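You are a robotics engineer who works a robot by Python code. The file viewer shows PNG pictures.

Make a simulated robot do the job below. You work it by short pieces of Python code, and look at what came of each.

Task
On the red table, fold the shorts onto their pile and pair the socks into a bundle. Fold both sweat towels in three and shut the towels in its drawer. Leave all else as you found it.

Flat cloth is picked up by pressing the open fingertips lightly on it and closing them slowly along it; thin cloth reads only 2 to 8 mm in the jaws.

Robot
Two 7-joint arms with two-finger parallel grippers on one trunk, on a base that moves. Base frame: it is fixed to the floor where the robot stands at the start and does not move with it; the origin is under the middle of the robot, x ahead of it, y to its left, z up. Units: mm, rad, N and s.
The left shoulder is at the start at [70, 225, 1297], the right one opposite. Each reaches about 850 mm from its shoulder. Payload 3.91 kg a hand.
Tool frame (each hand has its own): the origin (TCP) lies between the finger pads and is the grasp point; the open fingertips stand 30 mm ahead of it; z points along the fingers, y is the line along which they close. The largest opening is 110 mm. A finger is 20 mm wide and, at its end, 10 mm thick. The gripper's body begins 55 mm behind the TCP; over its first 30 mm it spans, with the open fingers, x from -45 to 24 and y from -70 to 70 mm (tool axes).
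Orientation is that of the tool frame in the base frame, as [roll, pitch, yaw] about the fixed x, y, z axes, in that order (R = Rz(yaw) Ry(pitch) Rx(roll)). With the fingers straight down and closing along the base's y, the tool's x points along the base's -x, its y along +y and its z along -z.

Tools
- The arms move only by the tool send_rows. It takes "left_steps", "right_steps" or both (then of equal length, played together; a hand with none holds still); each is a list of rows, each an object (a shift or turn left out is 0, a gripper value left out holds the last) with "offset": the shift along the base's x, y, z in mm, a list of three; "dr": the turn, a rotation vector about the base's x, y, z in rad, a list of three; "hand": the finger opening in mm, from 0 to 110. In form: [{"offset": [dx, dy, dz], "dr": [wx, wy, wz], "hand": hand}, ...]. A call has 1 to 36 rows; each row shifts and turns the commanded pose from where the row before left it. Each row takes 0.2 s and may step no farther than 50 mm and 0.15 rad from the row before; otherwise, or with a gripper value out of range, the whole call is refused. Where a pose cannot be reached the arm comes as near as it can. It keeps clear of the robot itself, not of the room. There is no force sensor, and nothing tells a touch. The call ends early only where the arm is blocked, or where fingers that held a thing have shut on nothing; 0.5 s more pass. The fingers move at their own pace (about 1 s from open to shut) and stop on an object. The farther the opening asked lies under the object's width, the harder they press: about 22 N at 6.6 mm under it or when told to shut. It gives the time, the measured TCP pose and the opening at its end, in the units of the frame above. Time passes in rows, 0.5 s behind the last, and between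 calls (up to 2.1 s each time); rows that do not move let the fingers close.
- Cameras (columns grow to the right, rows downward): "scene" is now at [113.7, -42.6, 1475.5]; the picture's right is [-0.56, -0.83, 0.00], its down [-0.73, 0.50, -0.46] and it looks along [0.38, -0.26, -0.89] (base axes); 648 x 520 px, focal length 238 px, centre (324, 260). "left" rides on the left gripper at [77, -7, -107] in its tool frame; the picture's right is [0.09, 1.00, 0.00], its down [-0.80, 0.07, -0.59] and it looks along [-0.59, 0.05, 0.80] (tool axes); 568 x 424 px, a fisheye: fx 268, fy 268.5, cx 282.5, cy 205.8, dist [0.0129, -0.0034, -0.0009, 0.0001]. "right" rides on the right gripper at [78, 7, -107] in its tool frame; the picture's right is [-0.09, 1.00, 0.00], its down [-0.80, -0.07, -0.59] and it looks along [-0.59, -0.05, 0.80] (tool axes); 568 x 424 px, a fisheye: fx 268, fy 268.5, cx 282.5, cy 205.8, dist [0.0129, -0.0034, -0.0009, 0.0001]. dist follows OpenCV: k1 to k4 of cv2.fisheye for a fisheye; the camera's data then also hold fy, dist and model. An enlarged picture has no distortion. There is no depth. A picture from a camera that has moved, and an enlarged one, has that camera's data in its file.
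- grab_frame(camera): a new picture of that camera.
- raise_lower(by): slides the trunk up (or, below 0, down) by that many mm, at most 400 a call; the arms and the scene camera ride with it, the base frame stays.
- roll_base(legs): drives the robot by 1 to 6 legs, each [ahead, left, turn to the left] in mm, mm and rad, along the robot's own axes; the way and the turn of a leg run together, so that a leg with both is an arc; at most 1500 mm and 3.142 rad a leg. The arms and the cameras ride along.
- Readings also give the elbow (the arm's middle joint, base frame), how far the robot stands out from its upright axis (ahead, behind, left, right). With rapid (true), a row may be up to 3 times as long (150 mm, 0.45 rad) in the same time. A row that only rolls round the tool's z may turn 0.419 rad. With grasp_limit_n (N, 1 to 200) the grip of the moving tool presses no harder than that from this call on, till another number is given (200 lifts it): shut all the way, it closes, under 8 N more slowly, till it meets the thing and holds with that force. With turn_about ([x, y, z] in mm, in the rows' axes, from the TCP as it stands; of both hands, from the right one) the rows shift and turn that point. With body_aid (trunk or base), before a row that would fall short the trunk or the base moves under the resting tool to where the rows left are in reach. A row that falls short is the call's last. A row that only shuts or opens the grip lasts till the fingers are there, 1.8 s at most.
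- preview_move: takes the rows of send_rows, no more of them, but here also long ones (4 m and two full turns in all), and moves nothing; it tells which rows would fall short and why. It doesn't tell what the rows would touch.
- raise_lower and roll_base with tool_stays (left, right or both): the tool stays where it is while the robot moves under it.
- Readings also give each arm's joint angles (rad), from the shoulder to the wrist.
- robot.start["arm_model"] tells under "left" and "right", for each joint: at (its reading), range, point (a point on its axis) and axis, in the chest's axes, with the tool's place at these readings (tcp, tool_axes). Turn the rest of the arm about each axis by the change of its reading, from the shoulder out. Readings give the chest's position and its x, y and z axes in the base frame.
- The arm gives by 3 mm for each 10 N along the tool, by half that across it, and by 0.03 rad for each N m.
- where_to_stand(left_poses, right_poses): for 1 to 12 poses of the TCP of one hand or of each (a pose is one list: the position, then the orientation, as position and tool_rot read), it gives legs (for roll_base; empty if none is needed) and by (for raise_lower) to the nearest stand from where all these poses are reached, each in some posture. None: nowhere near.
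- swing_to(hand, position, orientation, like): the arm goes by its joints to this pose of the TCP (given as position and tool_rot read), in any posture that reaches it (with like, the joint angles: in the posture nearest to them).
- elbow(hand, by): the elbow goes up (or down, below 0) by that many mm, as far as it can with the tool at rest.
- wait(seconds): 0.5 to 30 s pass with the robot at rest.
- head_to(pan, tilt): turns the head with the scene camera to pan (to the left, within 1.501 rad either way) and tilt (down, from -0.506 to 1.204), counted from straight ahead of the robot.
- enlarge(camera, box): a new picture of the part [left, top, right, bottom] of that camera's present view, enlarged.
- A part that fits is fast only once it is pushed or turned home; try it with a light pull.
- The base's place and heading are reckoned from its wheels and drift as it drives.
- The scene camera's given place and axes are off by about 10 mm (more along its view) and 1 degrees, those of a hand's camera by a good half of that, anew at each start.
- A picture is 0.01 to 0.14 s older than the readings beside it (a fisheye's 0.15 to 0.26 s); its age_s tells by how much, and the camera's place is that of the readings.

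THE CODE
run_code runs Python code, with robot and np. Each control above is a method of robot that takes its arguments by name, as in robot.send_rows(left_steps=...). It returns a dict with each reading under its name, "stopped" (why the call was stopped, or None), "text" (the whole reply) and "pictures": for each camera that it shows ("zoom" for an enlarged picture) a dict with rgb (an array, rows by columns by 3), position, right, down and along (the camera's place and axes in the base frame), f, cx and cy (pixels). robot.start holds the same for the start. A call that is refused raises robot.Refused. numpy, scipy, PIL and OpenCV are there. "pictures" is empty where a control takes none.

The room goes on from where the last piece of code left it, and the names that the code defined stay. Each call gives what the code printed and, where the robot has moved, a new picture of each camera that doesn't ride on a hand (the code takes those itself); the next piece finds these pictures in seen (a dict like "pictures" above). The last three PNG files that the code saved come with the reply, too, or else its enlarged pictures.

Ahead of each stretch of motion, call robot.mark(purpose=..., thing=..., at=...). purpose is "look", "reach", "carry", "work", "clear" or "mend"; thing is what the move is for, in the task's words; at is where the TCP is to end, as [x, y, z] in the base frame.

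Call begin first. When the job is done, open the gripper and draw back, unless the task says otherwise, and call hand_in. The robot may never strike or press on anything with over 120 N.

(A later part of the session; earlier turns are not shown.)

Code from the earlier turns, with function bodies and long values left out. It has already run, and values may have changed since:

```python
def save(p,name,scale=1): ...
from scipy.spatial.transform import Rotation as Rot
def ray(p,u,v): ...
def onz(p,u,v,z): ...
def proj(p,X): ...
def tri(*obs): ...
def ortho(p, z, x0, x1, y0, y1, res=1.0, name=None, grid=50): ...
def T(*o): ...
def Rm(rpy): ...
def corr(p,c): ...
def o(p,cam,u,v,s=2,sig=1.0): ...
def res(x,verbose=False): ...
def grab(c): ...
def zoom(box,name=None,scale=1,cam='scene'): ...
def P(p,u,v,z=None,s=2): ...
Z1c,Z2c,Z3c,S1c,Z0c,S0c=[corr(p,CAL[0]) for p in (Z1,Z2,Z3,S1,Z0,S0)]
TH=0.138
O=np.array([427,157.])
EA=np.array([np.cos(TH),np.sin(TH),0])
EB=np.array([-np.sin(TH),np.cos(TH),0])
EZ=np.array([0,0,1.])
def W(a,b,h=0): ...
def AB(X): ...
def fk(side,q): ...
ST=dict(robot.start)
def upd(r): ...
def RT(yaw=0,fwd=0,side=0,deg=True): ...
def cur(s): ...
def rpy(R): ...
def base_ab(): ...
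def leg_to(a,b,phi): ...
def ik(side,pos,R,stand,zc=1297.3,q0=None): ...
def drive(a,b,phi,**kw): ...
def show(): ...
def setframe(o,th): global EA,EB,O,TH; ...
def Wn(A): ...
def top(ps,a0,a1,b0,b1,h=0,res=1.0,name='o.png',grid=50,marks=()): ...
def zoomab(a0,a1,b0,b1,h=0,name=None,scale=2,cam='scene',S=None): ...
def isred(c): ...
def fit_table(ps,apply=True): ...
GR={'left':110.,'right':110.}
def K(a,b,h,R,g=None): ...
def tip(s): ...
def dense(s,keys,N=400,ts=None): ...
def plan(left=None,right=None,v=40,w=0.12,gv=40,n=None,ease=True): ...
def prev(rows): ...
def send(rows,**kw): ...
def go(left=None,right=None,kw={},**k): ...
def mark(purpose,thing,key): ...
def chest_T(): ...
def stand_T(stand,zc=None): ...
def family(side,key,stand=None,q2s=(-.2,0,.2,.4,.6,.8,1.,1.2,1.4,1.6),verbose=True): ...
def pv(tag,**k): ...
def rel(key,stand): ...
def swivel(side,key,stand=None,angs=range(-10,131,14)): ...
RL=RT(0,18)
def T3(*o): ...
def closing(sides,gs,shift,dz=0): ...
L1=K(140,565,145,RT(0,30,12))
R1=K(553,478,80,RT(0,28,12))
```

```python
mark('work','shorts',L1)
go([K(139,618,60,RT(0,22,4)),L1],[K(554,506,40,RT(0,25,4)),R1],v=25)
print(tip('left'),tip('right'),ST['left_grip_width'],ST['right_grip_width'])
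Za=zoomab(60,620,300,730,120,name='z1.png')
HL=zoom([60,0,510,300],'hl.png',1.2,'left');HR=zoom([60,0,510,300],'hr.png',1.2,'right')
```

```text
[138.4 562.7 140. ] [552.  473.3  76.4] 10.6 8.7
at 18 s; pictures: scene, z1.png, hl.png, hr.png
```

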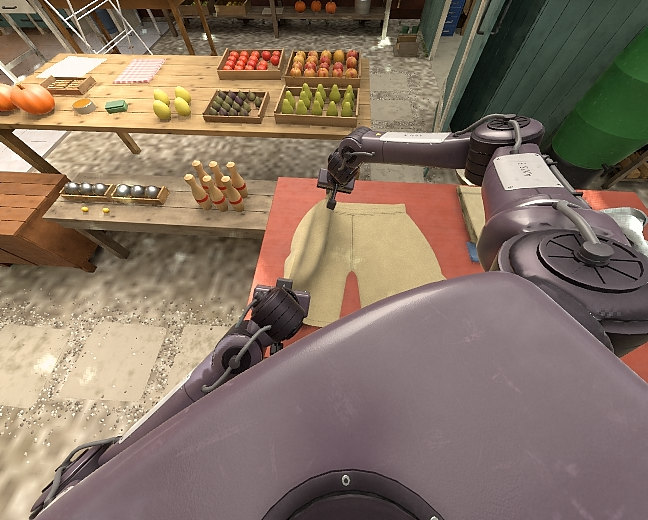

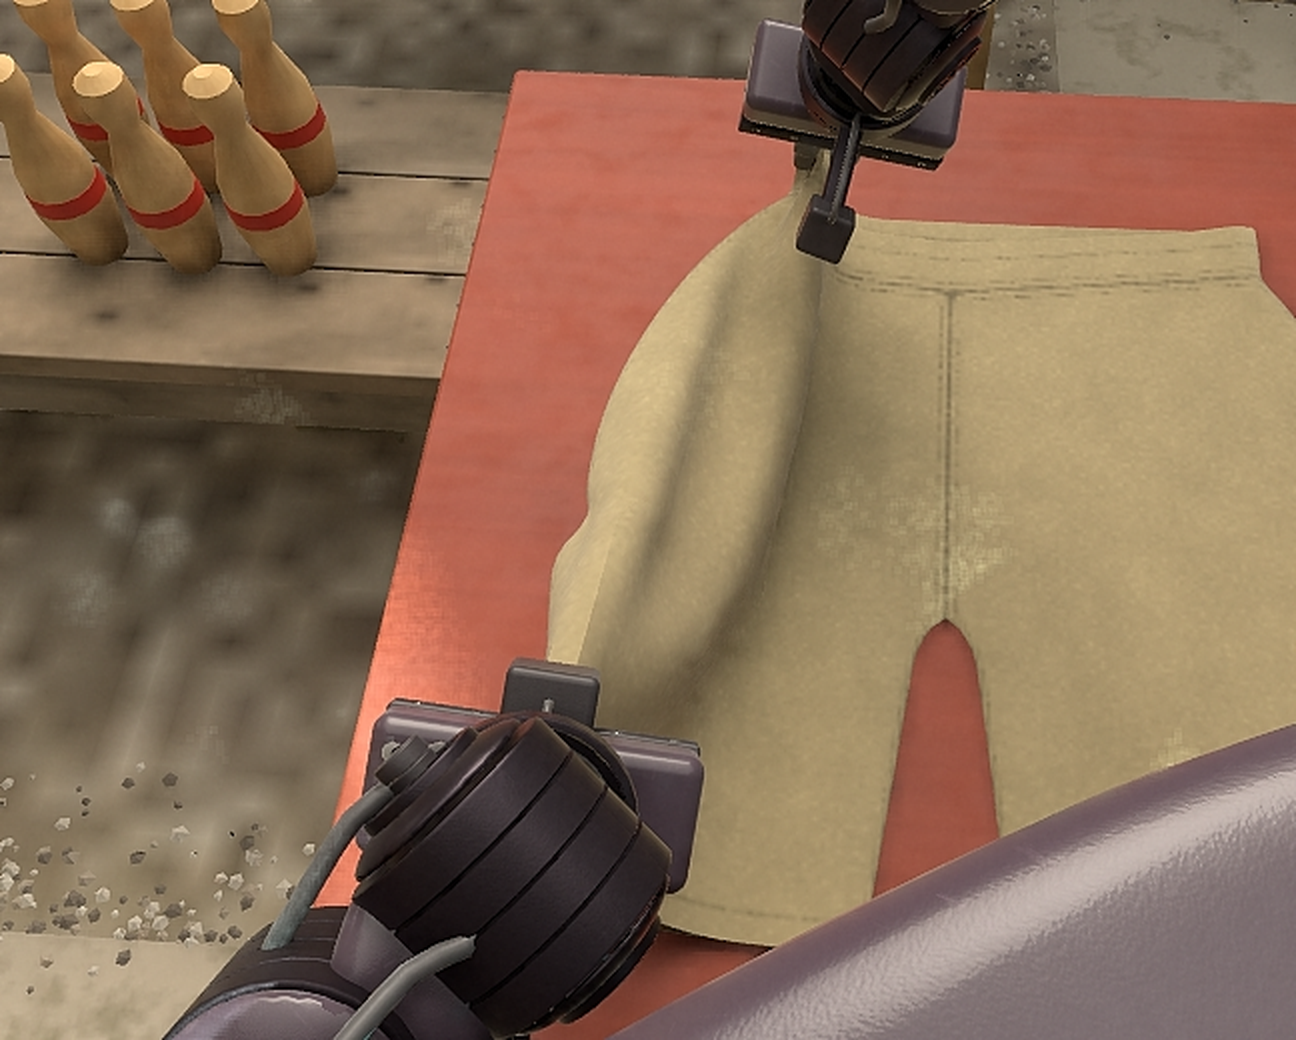

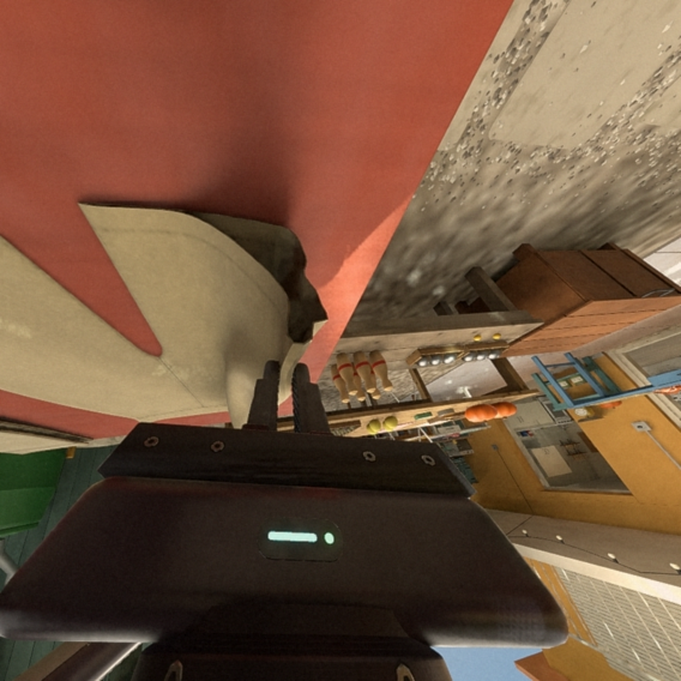

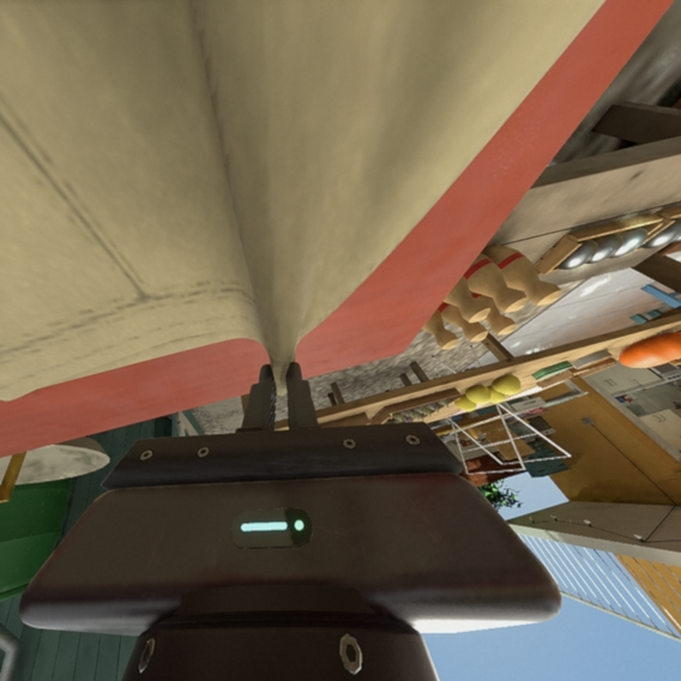

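```python
mark('work','shorts',K(138,165,140,RT(0,30,12)))
(a0,b0),ph=base_ab()
drive(a0,b0-190,ph);print(tip('left'),tip('right'))
r=drive(-183,0,ph,tool_stays='right');print(tip('left'),tip('right'),ST['left_grip_width'],ST['right_grip_width']);show()
```

```text
drive None (array([-182. ,  201.1]), np.float64(35.2))
[139.2 371.9 140. ] [552.9 284.1  76. ]
drive None (array([-183.2,   -4.6]), np.float64(35.6))
[136.6 172.  139.8] [550.8 287.1  75.9] 10.6 8.7
left [121.8 166.5 165.3] z [ 0.49  0.18 -0.85] y [-0.01  0.98  0.21] grip 10.6 q [ 0.38  0.42 -1.27  2.19  0.02 -1.61  0.65] elb [-227.3  372.7  241. ]
right [537.  281.7 102. ] z [ 0.46  0.18 -0.87] y [-0.    0.98  0.2 ] grip 8.7 q [ 1.28  0.16 -1.57  0.48 -0.83 -0.35  2.44] elb [254.6   2.4 416. ]
base (array([-183.2,   -4.6]), np.float64(35.6)) chest z 1297.3 t 25.2
at 25 s; pictures: scene
```

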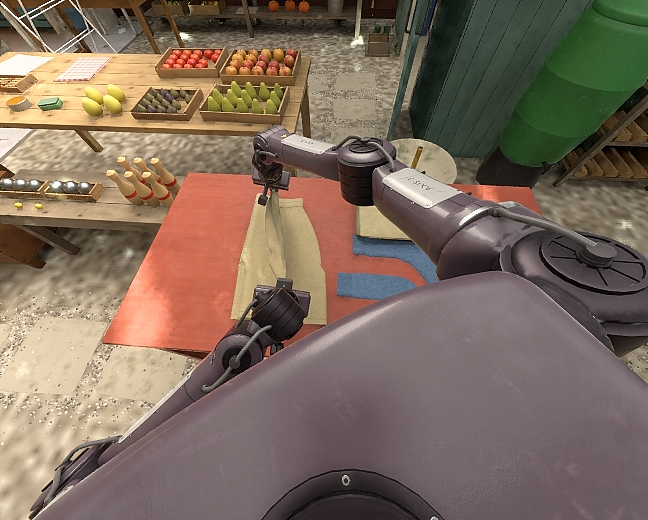

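```python
S=grab('scene');Za=zoomab(-40,740,0,740,name=None);Zb=zoomab(60,640,20,420,100,name='z1.png')
fit_table([S,Za]);print(tip('left'),tip('right'))
top([S,Za,Zb],-30,720,-150,550,h=5,res=.7)
HL=zoom([60,0,510,300],'hl.png',1.2,'left')
```

```text
table shift [ 2.0283 -3.2371  0.0075] [(28, 28, -0.3), (63, 55, -0.1), (86, 86, -0.0), (7, 7, -1.1)]
[135.9 174.2 139.8] [550.9 286.2  75.9]
at 25 s; pictures: z1.png, o.png, hl.png
```

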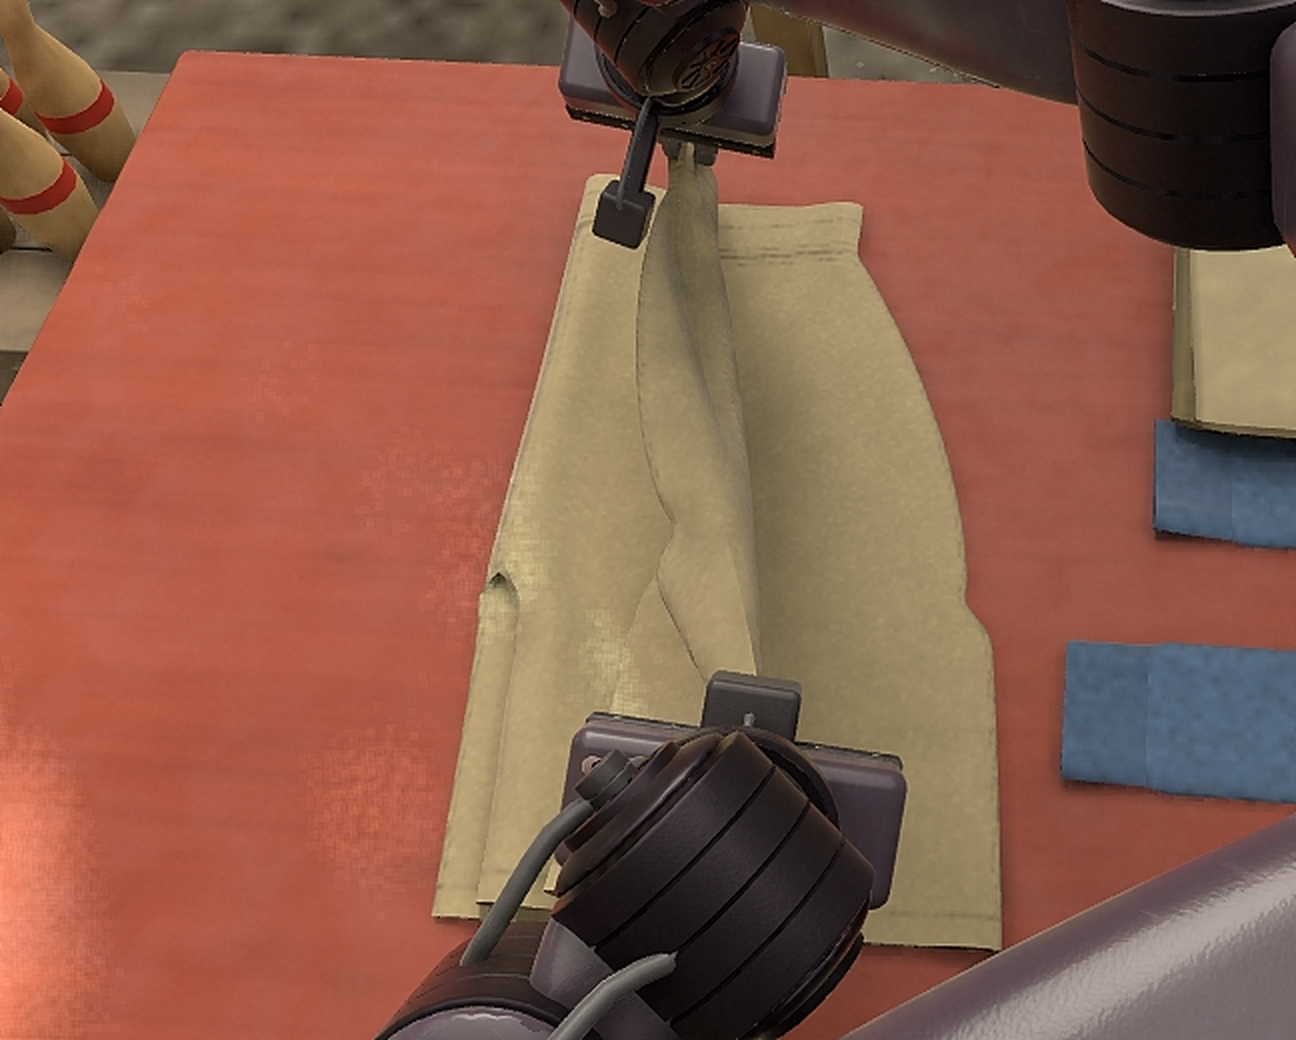

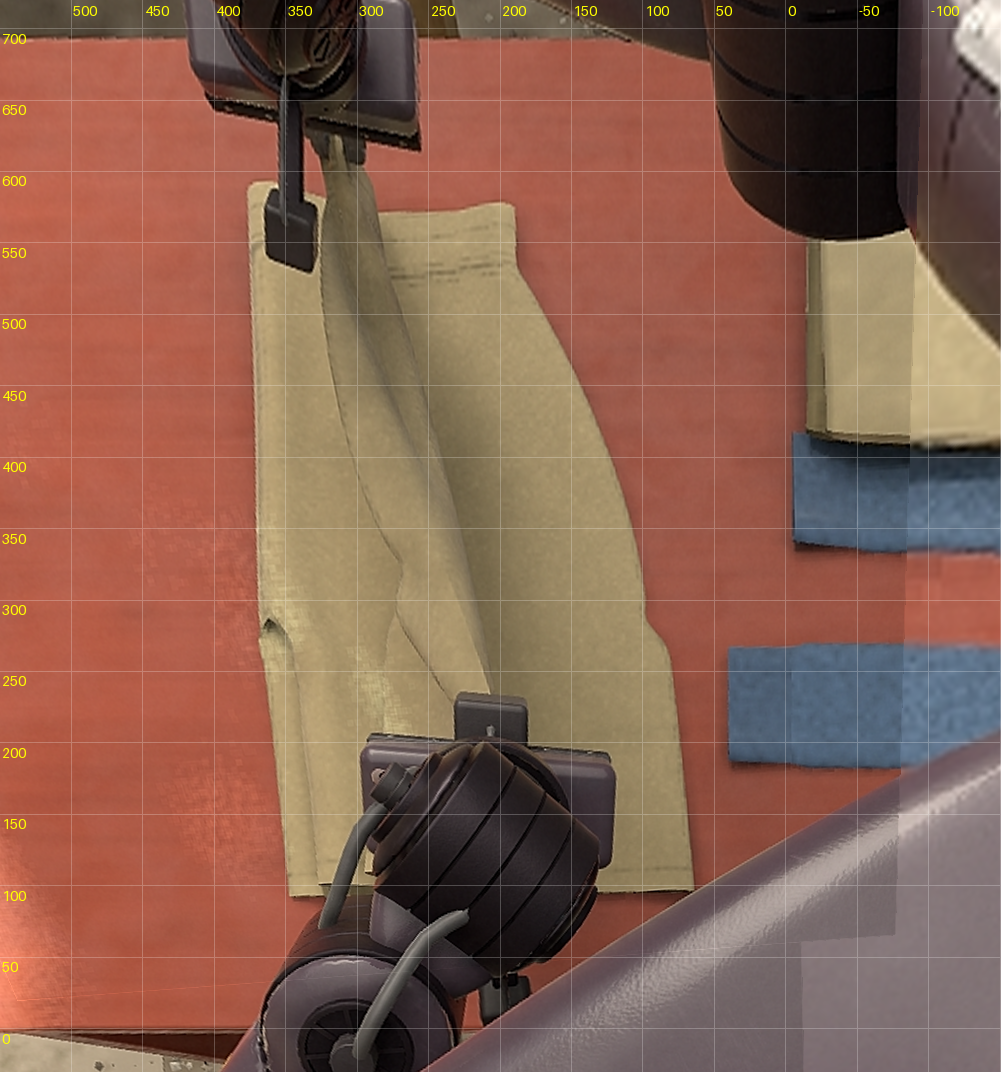

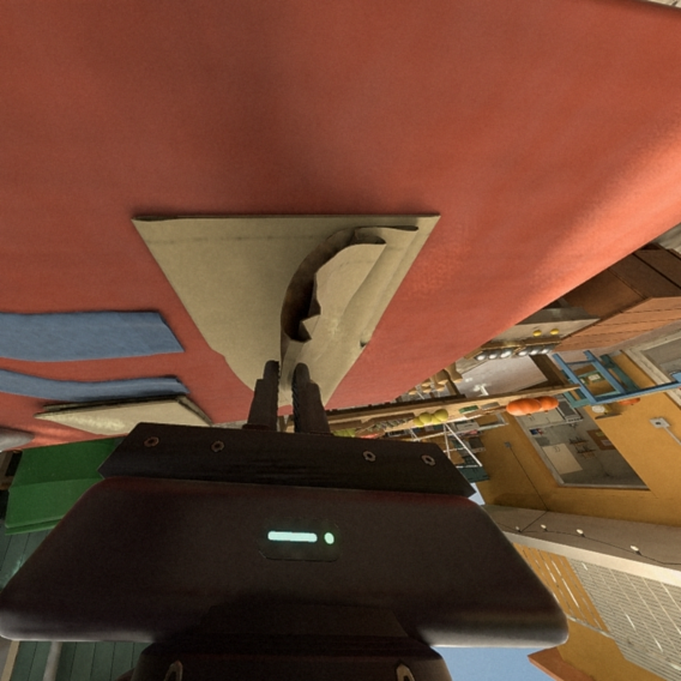

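```python
L2=K(137,143,26,RT(0,18,40));R2=K(552,256,26,RT(0,25,40))
rows=plan([K(137,158,85,RT(0,24,26)),L2],[K(552,268,55,RT(0,26,26)),R2],v=25);r=prev(rows)
if 'every row' in r['text']:
    mark('work','shorts',L2);send(rows);print(tip('left'),tip('right'),ST['left_grip_width'],ST['right_grip_width'])
    Zb=zoomab(60,640,20,420,60,name='z1.png');HL=zoom([120,60,450,260],'hl.png',1.4,'left');HR=zoom([120,0,450,260],'hr.png',1.4,'right')
```

```text
7 rows; every row is in reach
[136.9 141.8  26.1] [551.6 253.8  27.4] 10.3 8.7
at 27 s; pictures: scene, z1.png, hl.png, hr.png
```

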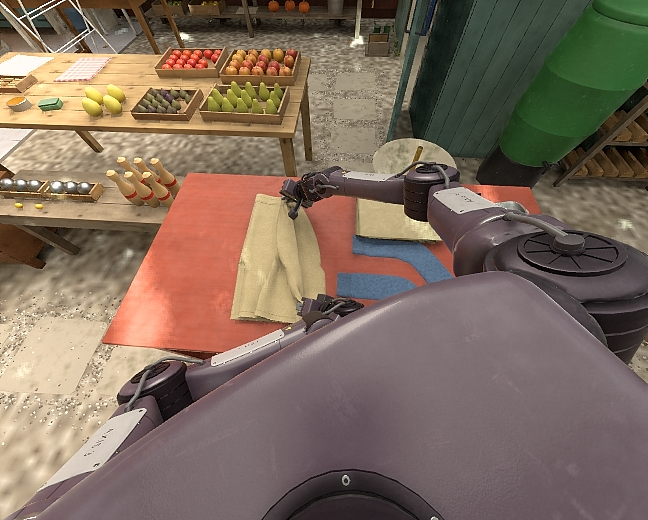

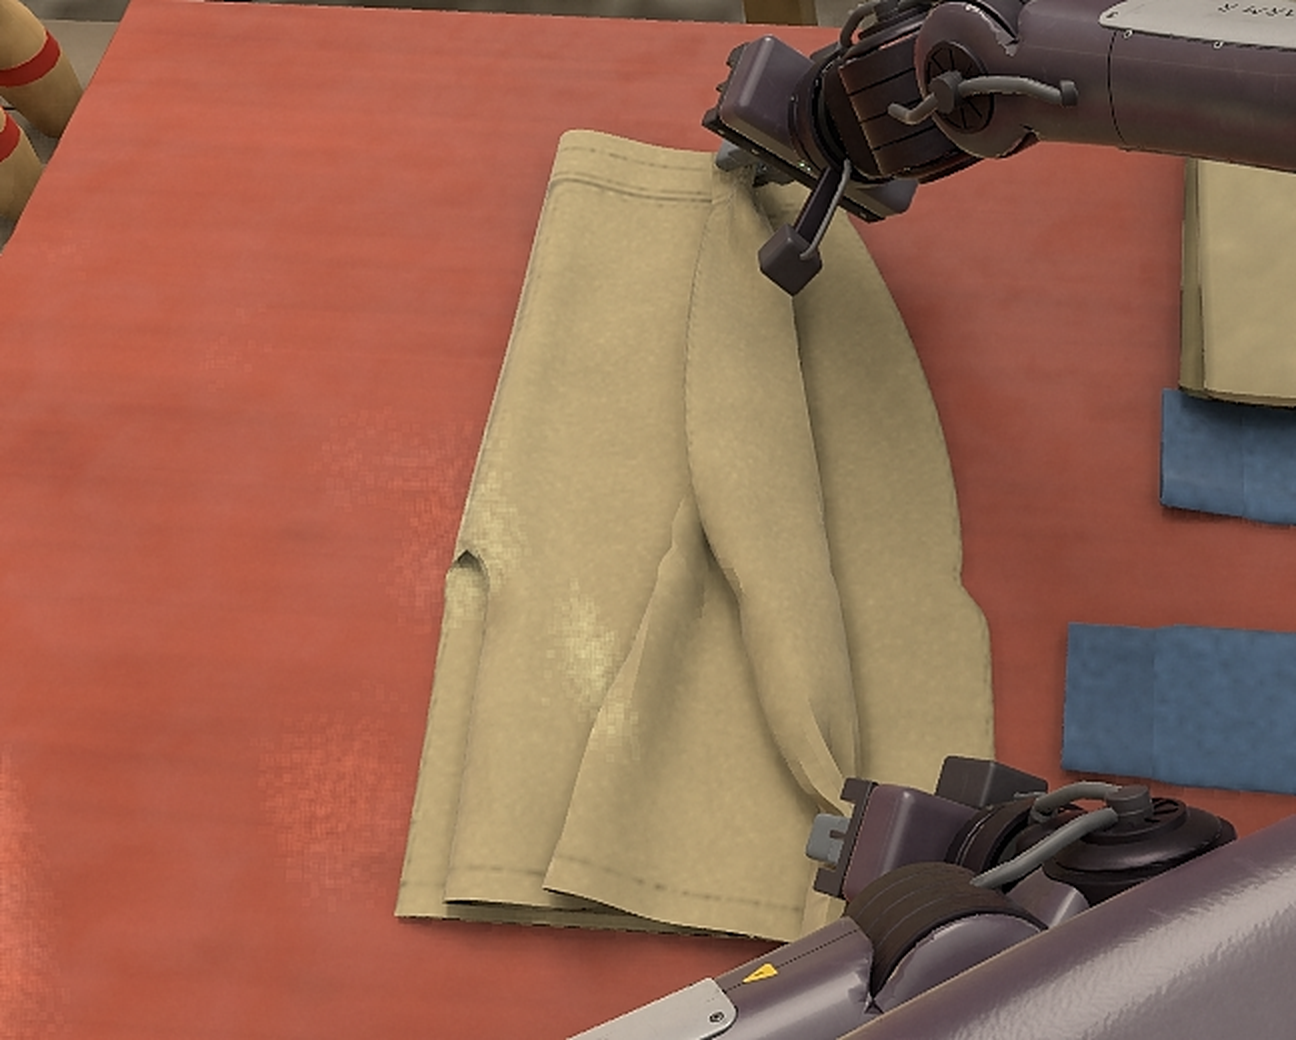

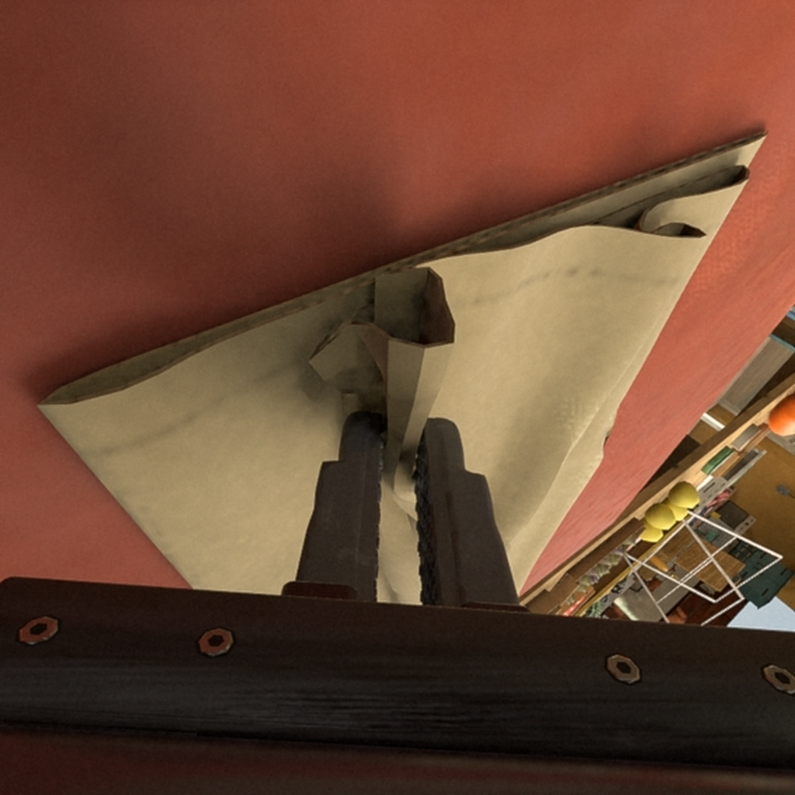

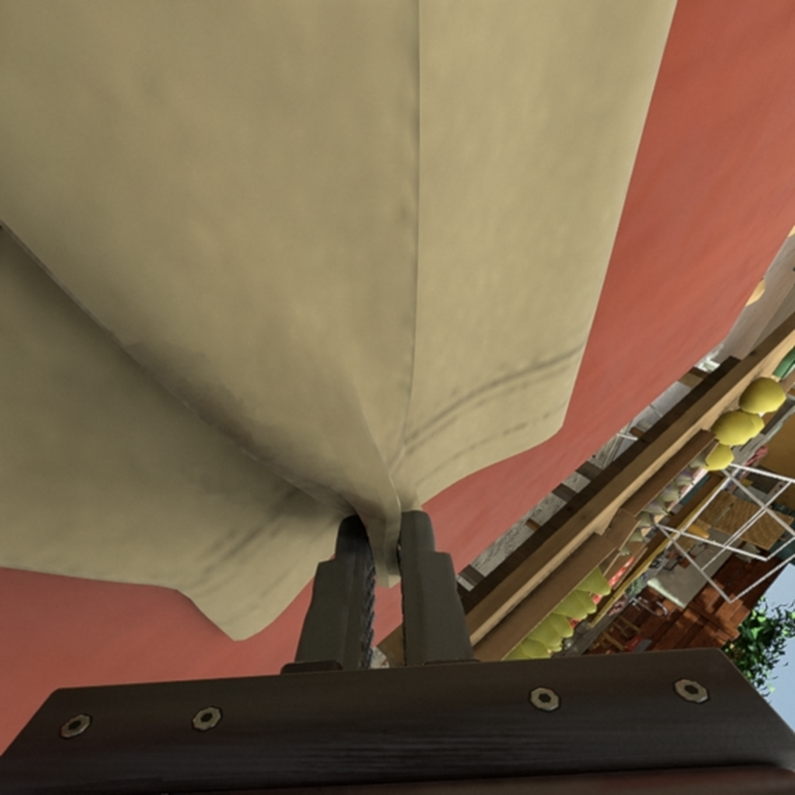

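```python
def keyrel(s,d,R=None,g=None):
    p,R0=cur(s);return (p+np.array(d),R0 if R is None else R,g)
RLt=cur('left')[1];RRt=cur('right')[1]
mark('clear','shorts',K(130,90,90,RT(0,20,15)))
o1={s:[{'offset':(cur(s)[1][:,1]*7).round(2).tolist(),'hand':26.},{'offset':[0,0,0]}] for s in('left','right')}
rows=plan([K(135,105,24,RLt),K(133,70,45,RT(0,18,32)),K(130,90,110,RT(0,24,10))],[K(550,215,24,RRt),K(546,180,45,RT(0,25,32)),K(500,120,110,RT(0,22,5))],v=28)
rows={k:[{'offset':[0,0,0],'hand':26.},{'offset':[0,0,0]},{'offset':[0,0,0]}]+v for k,v in rows.items()}
r=prev(rows)
if 'every row' in r['text']:
    send(rows);print(tip('left'),tip('right'))
    S=grab('scene');Zb=zoomab(60,640,20,420,60,name='z1.png');top([S,Zb],50,620,0,450,h=10,res=.55)
    HL=zoom([60,0,510,300],'hl.png',1.4,'left')
```

```text
11 rows; every row is in reach
[130.2  90.7 109.9] [499.5 121.6 109.7]
at 31 s; pictures: scene, z1.png, o.png, hl.png
```

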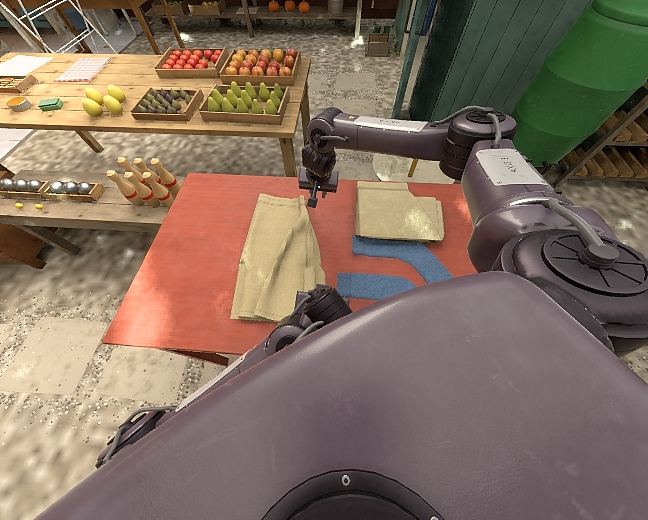

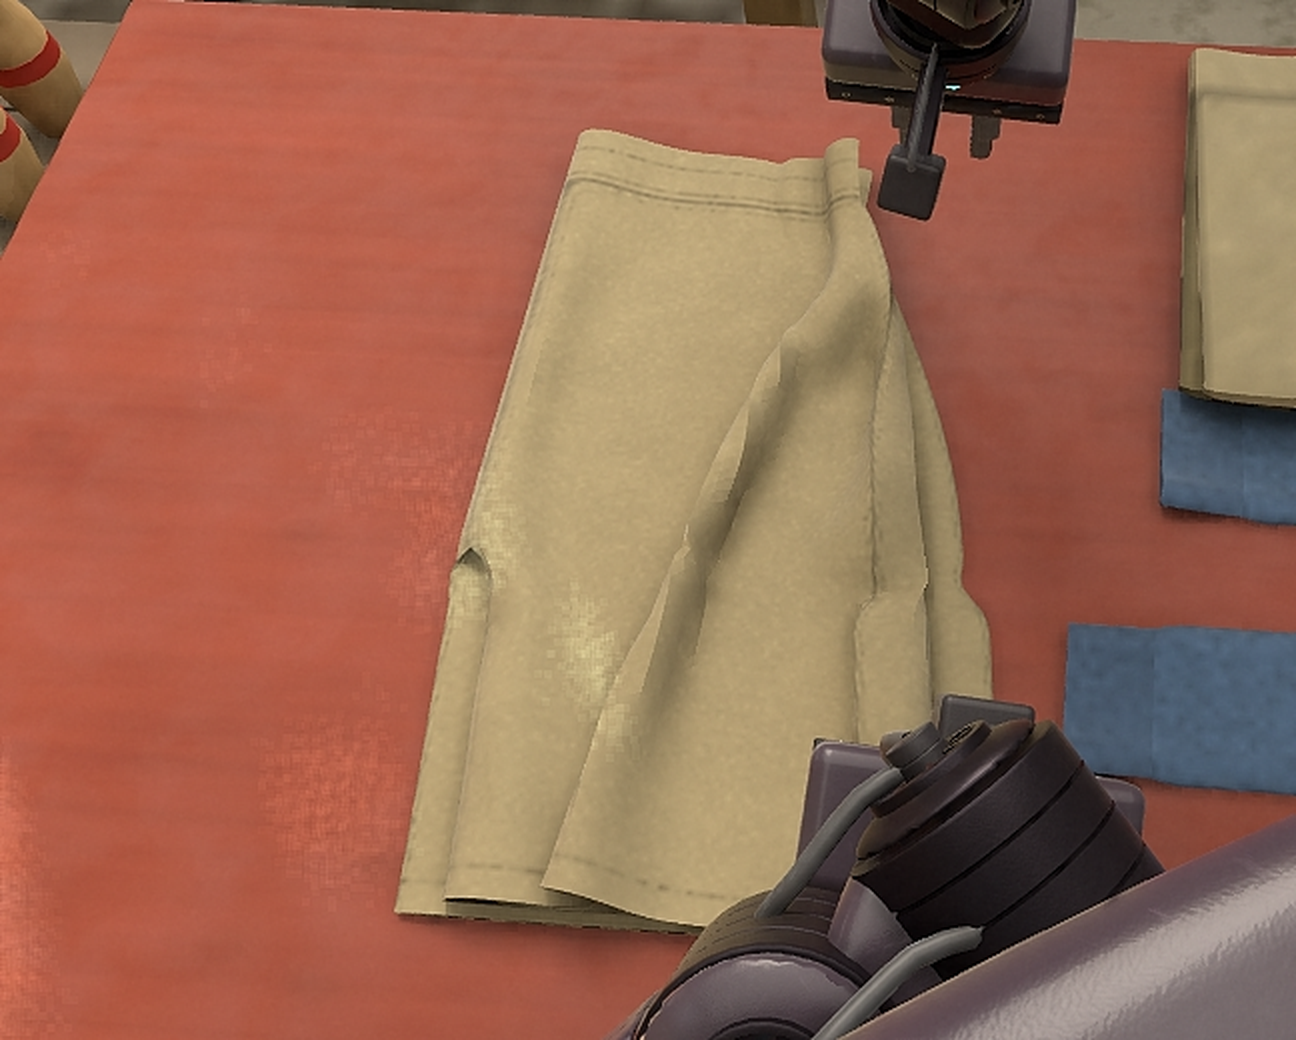

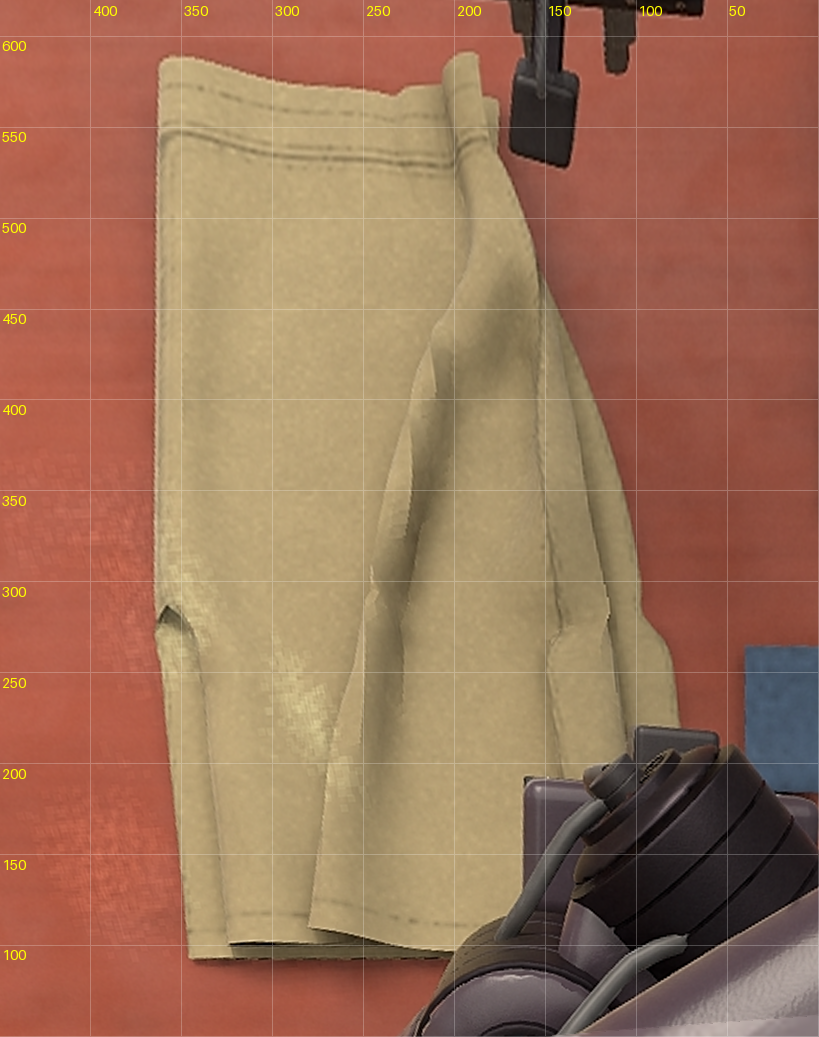

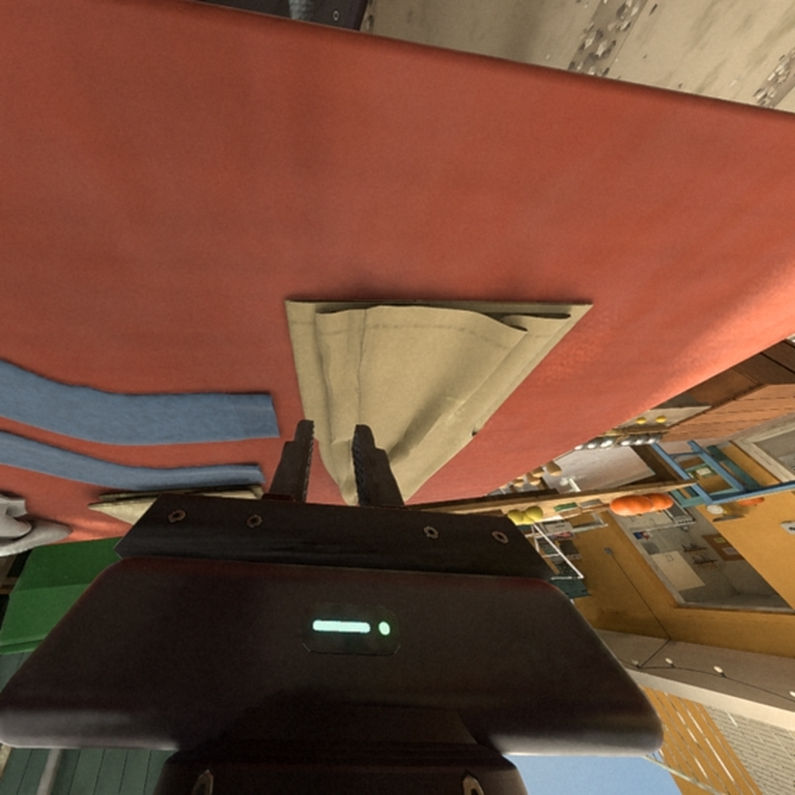

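```python
HL=zoomab(85,130,50,360,25,'hl.png',2,'left')
HR=zoomab(250,600,90,380,20,'hr.png',1.5,'right')
L_=zoom([60,0,510,300],None,1,'left');top([L_],50,450,0,450,h=10,res=.5)
```

```text
at 31 s; pictures: hl.png, hr.png, o.png
```

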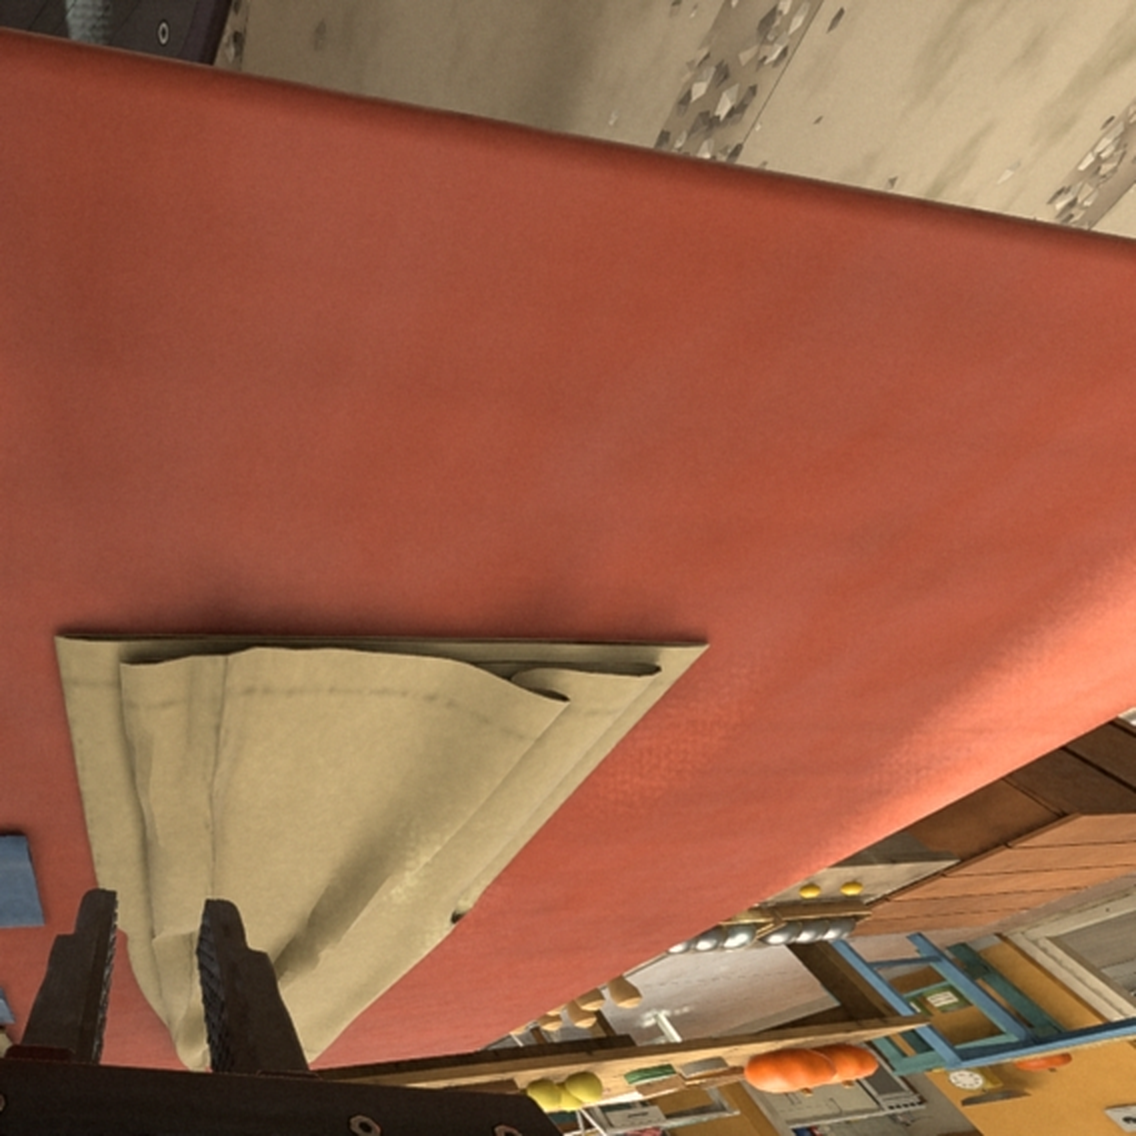

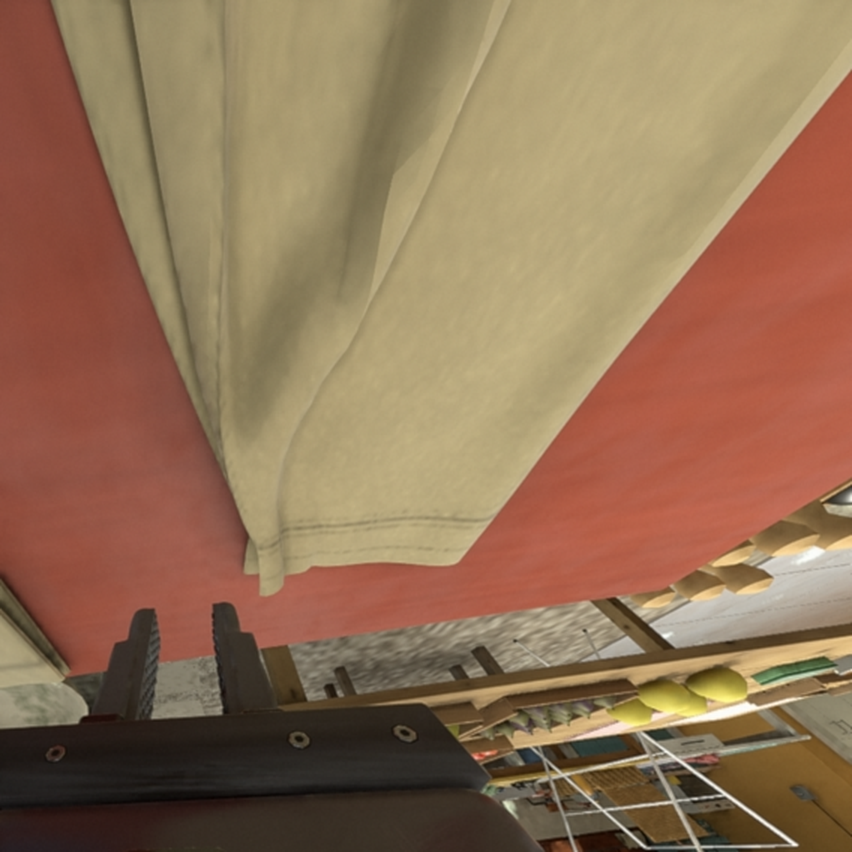

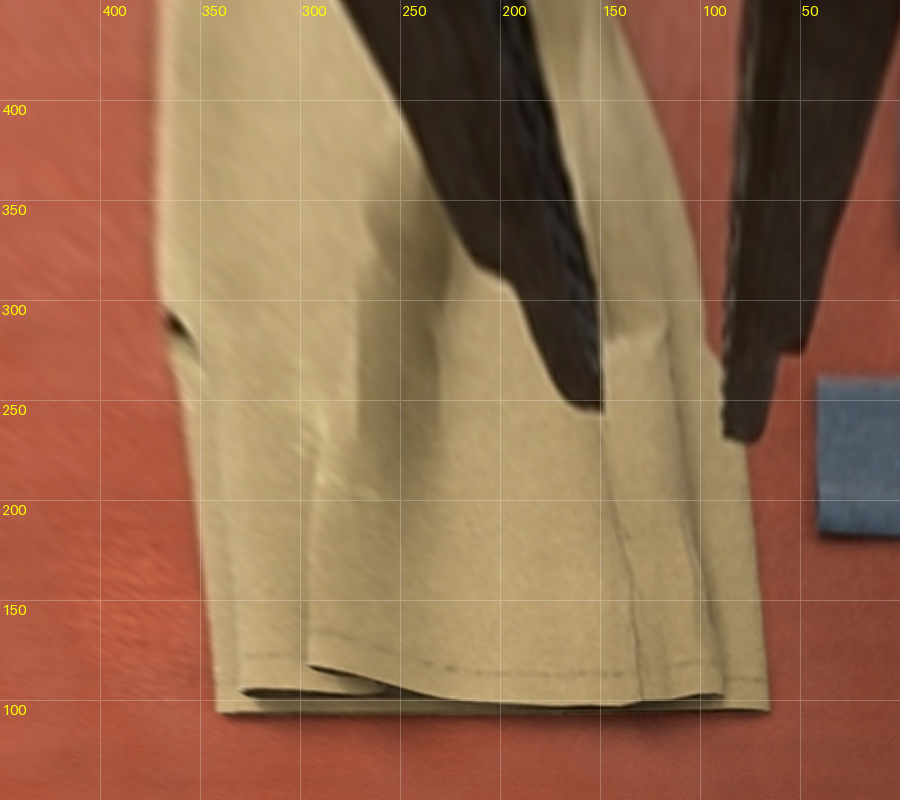

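```python
mark('reach','shorts',W(335,240,110))
drive(-175,215,0)
upd(robot.head_to(pan=0,tilt=1.1))
S=grab('scene');Za=zoomab(60,740,0,740);Zb=zoomab(330,720,-360,40,50,name='z1.png');Zc=zoomab(60,640,20,420,30)
fit_table([S,Za,Zb]);show()
top([S,Za,Zb,Zc],0,720,-400,500,h=10,res=.75)
```

```text
drive None (array([-177.8,  222.8]), np.float64(-0.0))
table shift [ 3.9750e-01  3.5654e+00 -3.0000e-03] [(2, 0, -19.7), (88, 84, 0.0), (73, 73, -0.1), (17, 8, -5.5)]
left [120.8 111.8 137.1] z [ 0.42 -0.1  -0.9 ] y [0.57 0.8  0.17] grip 26.2 q [ 0.39  0.2  -1.41  2.    0.01 -1.7   0.77] elb [ 12.2 482.8 227. ]
right [441.6 -75.3 137.5] z [ 0.35 -0.15 -0.92] y [0.58 0.81 0.09] grip 25.8 q [ 1.31  0.77 -1.53  1.35 -1.14 -0.47  2.68] elb [ 116.7 -201.3  442. ]
base (array([-178.8,  219.2]), np.float64(0.2)) chest z 1297.9 t 34.5
at 34 s; pictures: scene, z1.png, o.png
```

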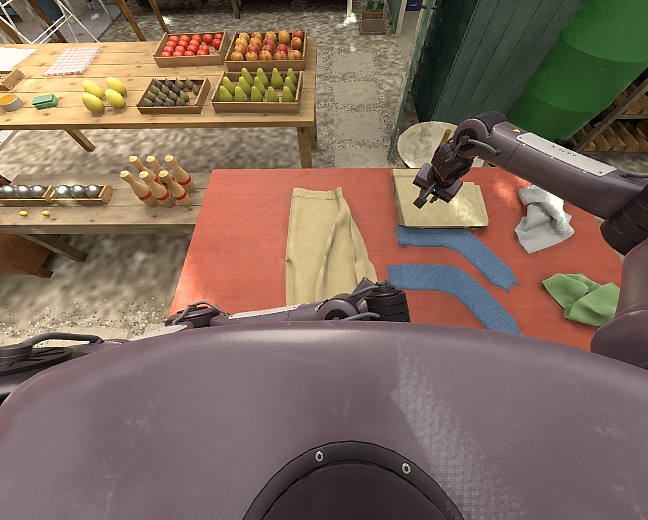

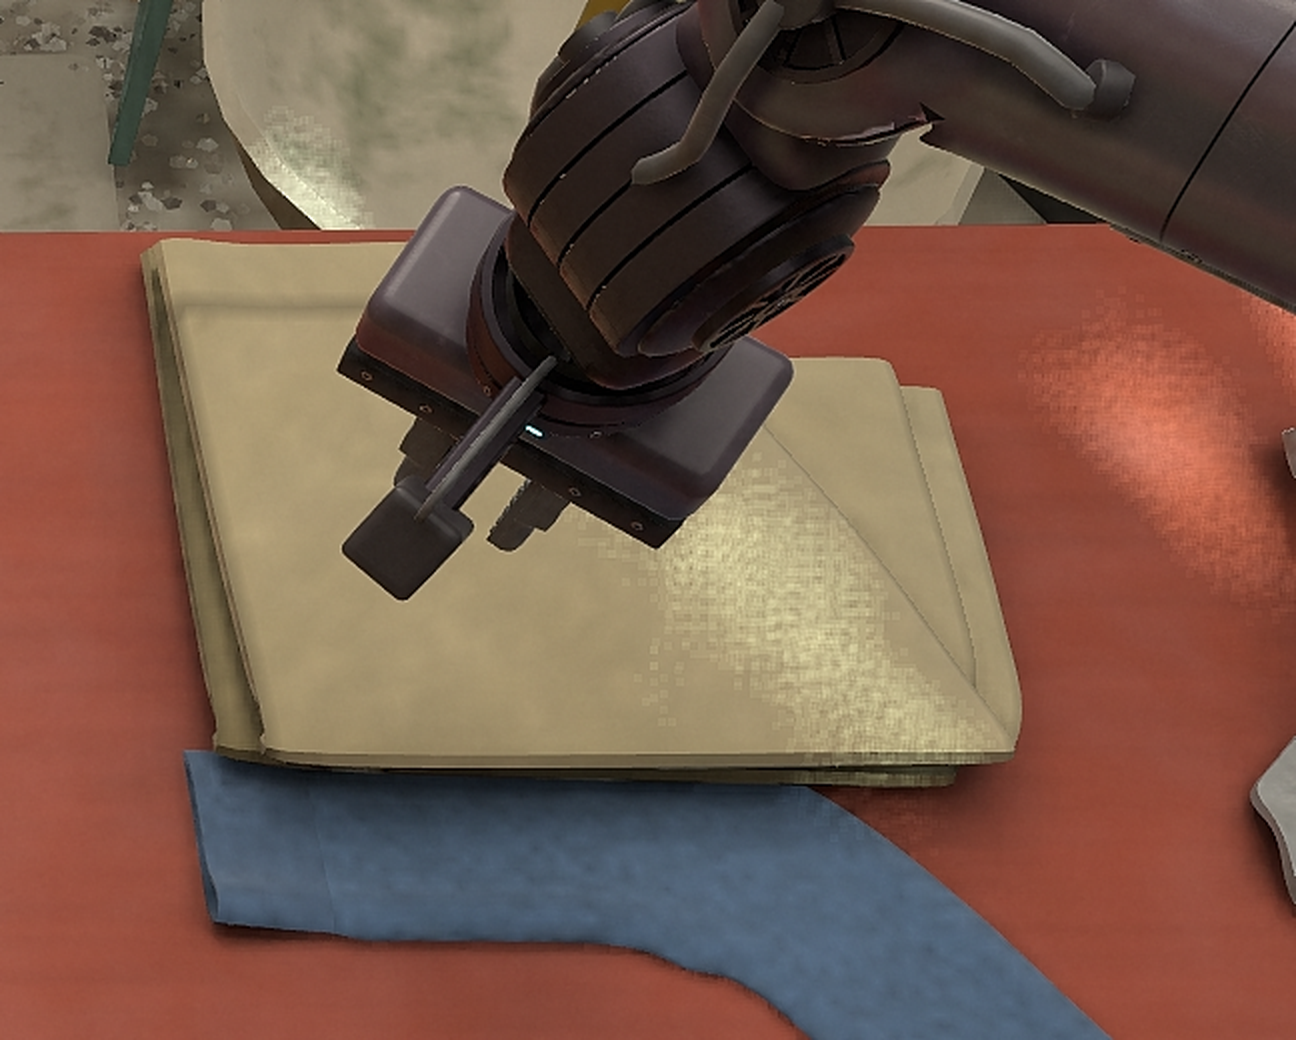

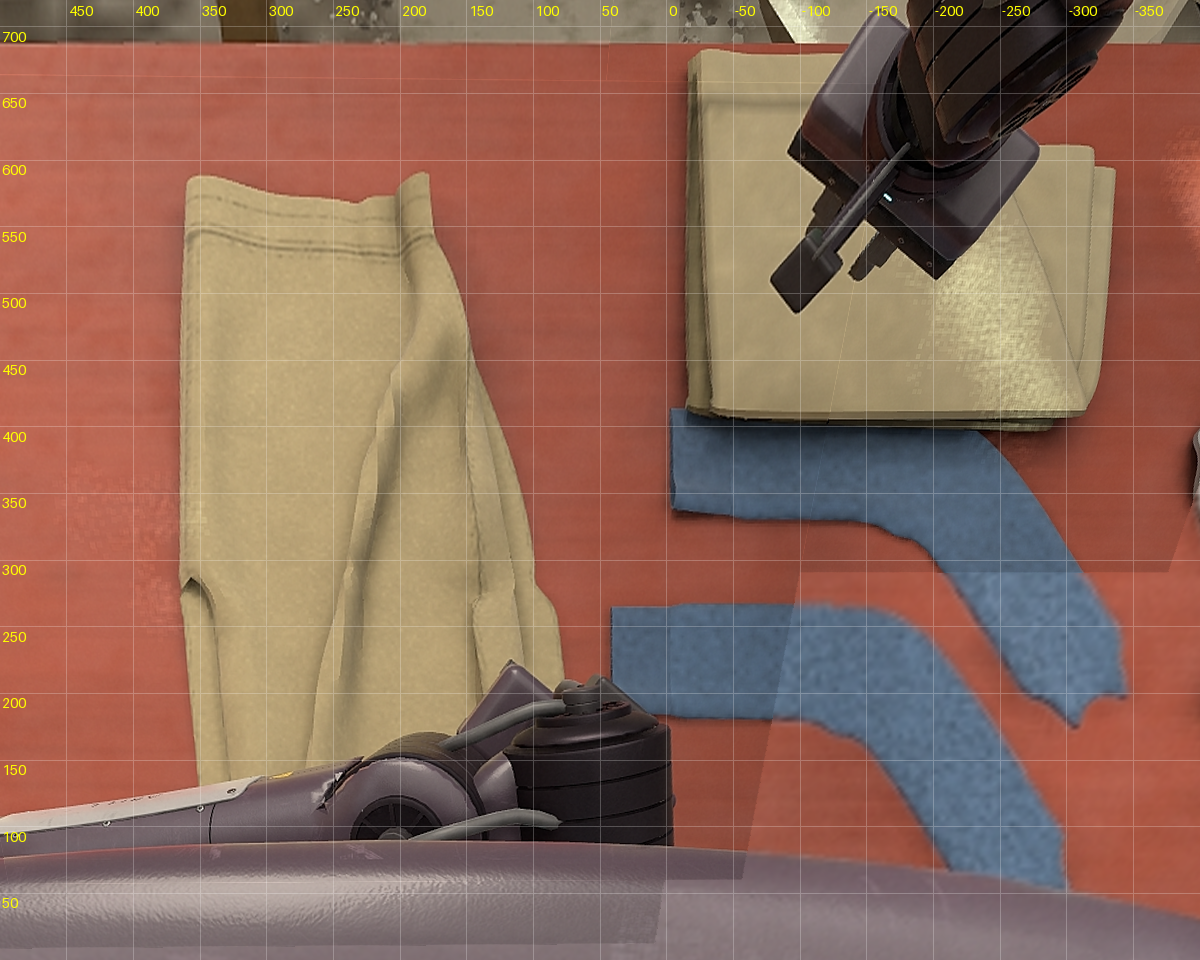

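```python
def reframe(p,Oo,THo):
    R=Rot.from_euler('z',TH-THo).as_matrix();q=dict(p)
    q['position']=np.r_[O,0]+R@(np.array(p['position'])-np.r_[Oo,0])
    for k in('right','down','along'): q[k]=R@np.array(p[k])
    return q
O0=np.array([427,157.])+np.array([[np.cos(.138),-np.sin(.138)],[np.sin(.138),np.cos(.138)]])@[-1.3,2.4];TH0=.138-.0016
Z2n=reframe(Z2c,O0,TH0)
for a,b in [((256,152),(165,239)),((161,645),(268,750)),((1068,780),(1017,752)),((1093,385),(890,361)),((1147,426),(940,390)),((128,655),(216,745)),((62,826),(217,923)),((1008,824),(954,781))]:
    print(T3((Z2n,*a,2),(Zb,*b,2)))
RLa=RT(-90);RRa=RT(90)
def lean(R,fwd=0,side=0):
    "lean fingers toward +a by fwd and toward +b by side (degrees)"
    return Rot.from_rotvec(EA*np.radians(side)).as_matrix()@Rot.from_rotvec(-EB*np.radians(fwd)).as_matrix()@R
st=(-140,-140,0)
for yl,yr in[(-90,90),(90,90),(-90,-90),(90,-90)]:
  RLa=RT(yl);RRa=RT(yr)
  pv(f'{yl} {yr}',left=[K(250,340,90,RT(yl/2,10)),K(335,342,30,RLa),K(335,342,5,RLa),K(400,342,290,lean(RLa,45)),rel(K(650,-42,290,lean(RLa,45)),st),rel(K(410,-42,65,lean(RLa,55)),st)],
   right=[K(380,50,100,RT(yr/2,10)),K(335,190,30,RRa),K(335,140,8,RRa),K(400,140,290,lean(RRa,45)),rel(K(650,-244,290,lean(RRa,45)),st),rel(K(410,-244,65,lean(RRa,55)),st)],v=100,w=.3)
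```

```text
(array([658.9, -19. ,  31.4]), [0.8, 0.8])
(array([398.5, -25.6,  33.1]), [0.1, 0.1])
(array([ 397.6, -298. ,   32. ]), [0.3, 0.3])
(array([ 596.6, -309.8,   23.3]), [0.1, 0.1])
(array([ 583.9, -328.3,   19.8]), [0.1, 0.1])
(array([415.4, -14.2,  11.6]), [0.2, 0.2])
(array([339.8,  -6. ,   8.1]), [0.4, 0.4])
(array([ 399. , -287.4,   10.3]), [0.3, 0.3])
-90 90 18 | every row is in reach
90 90 18 | every row is in reach
-90 -90 16 | every row is in reach
90 -90 18 | every row is in reach
at 34 s; pictures: scene
```

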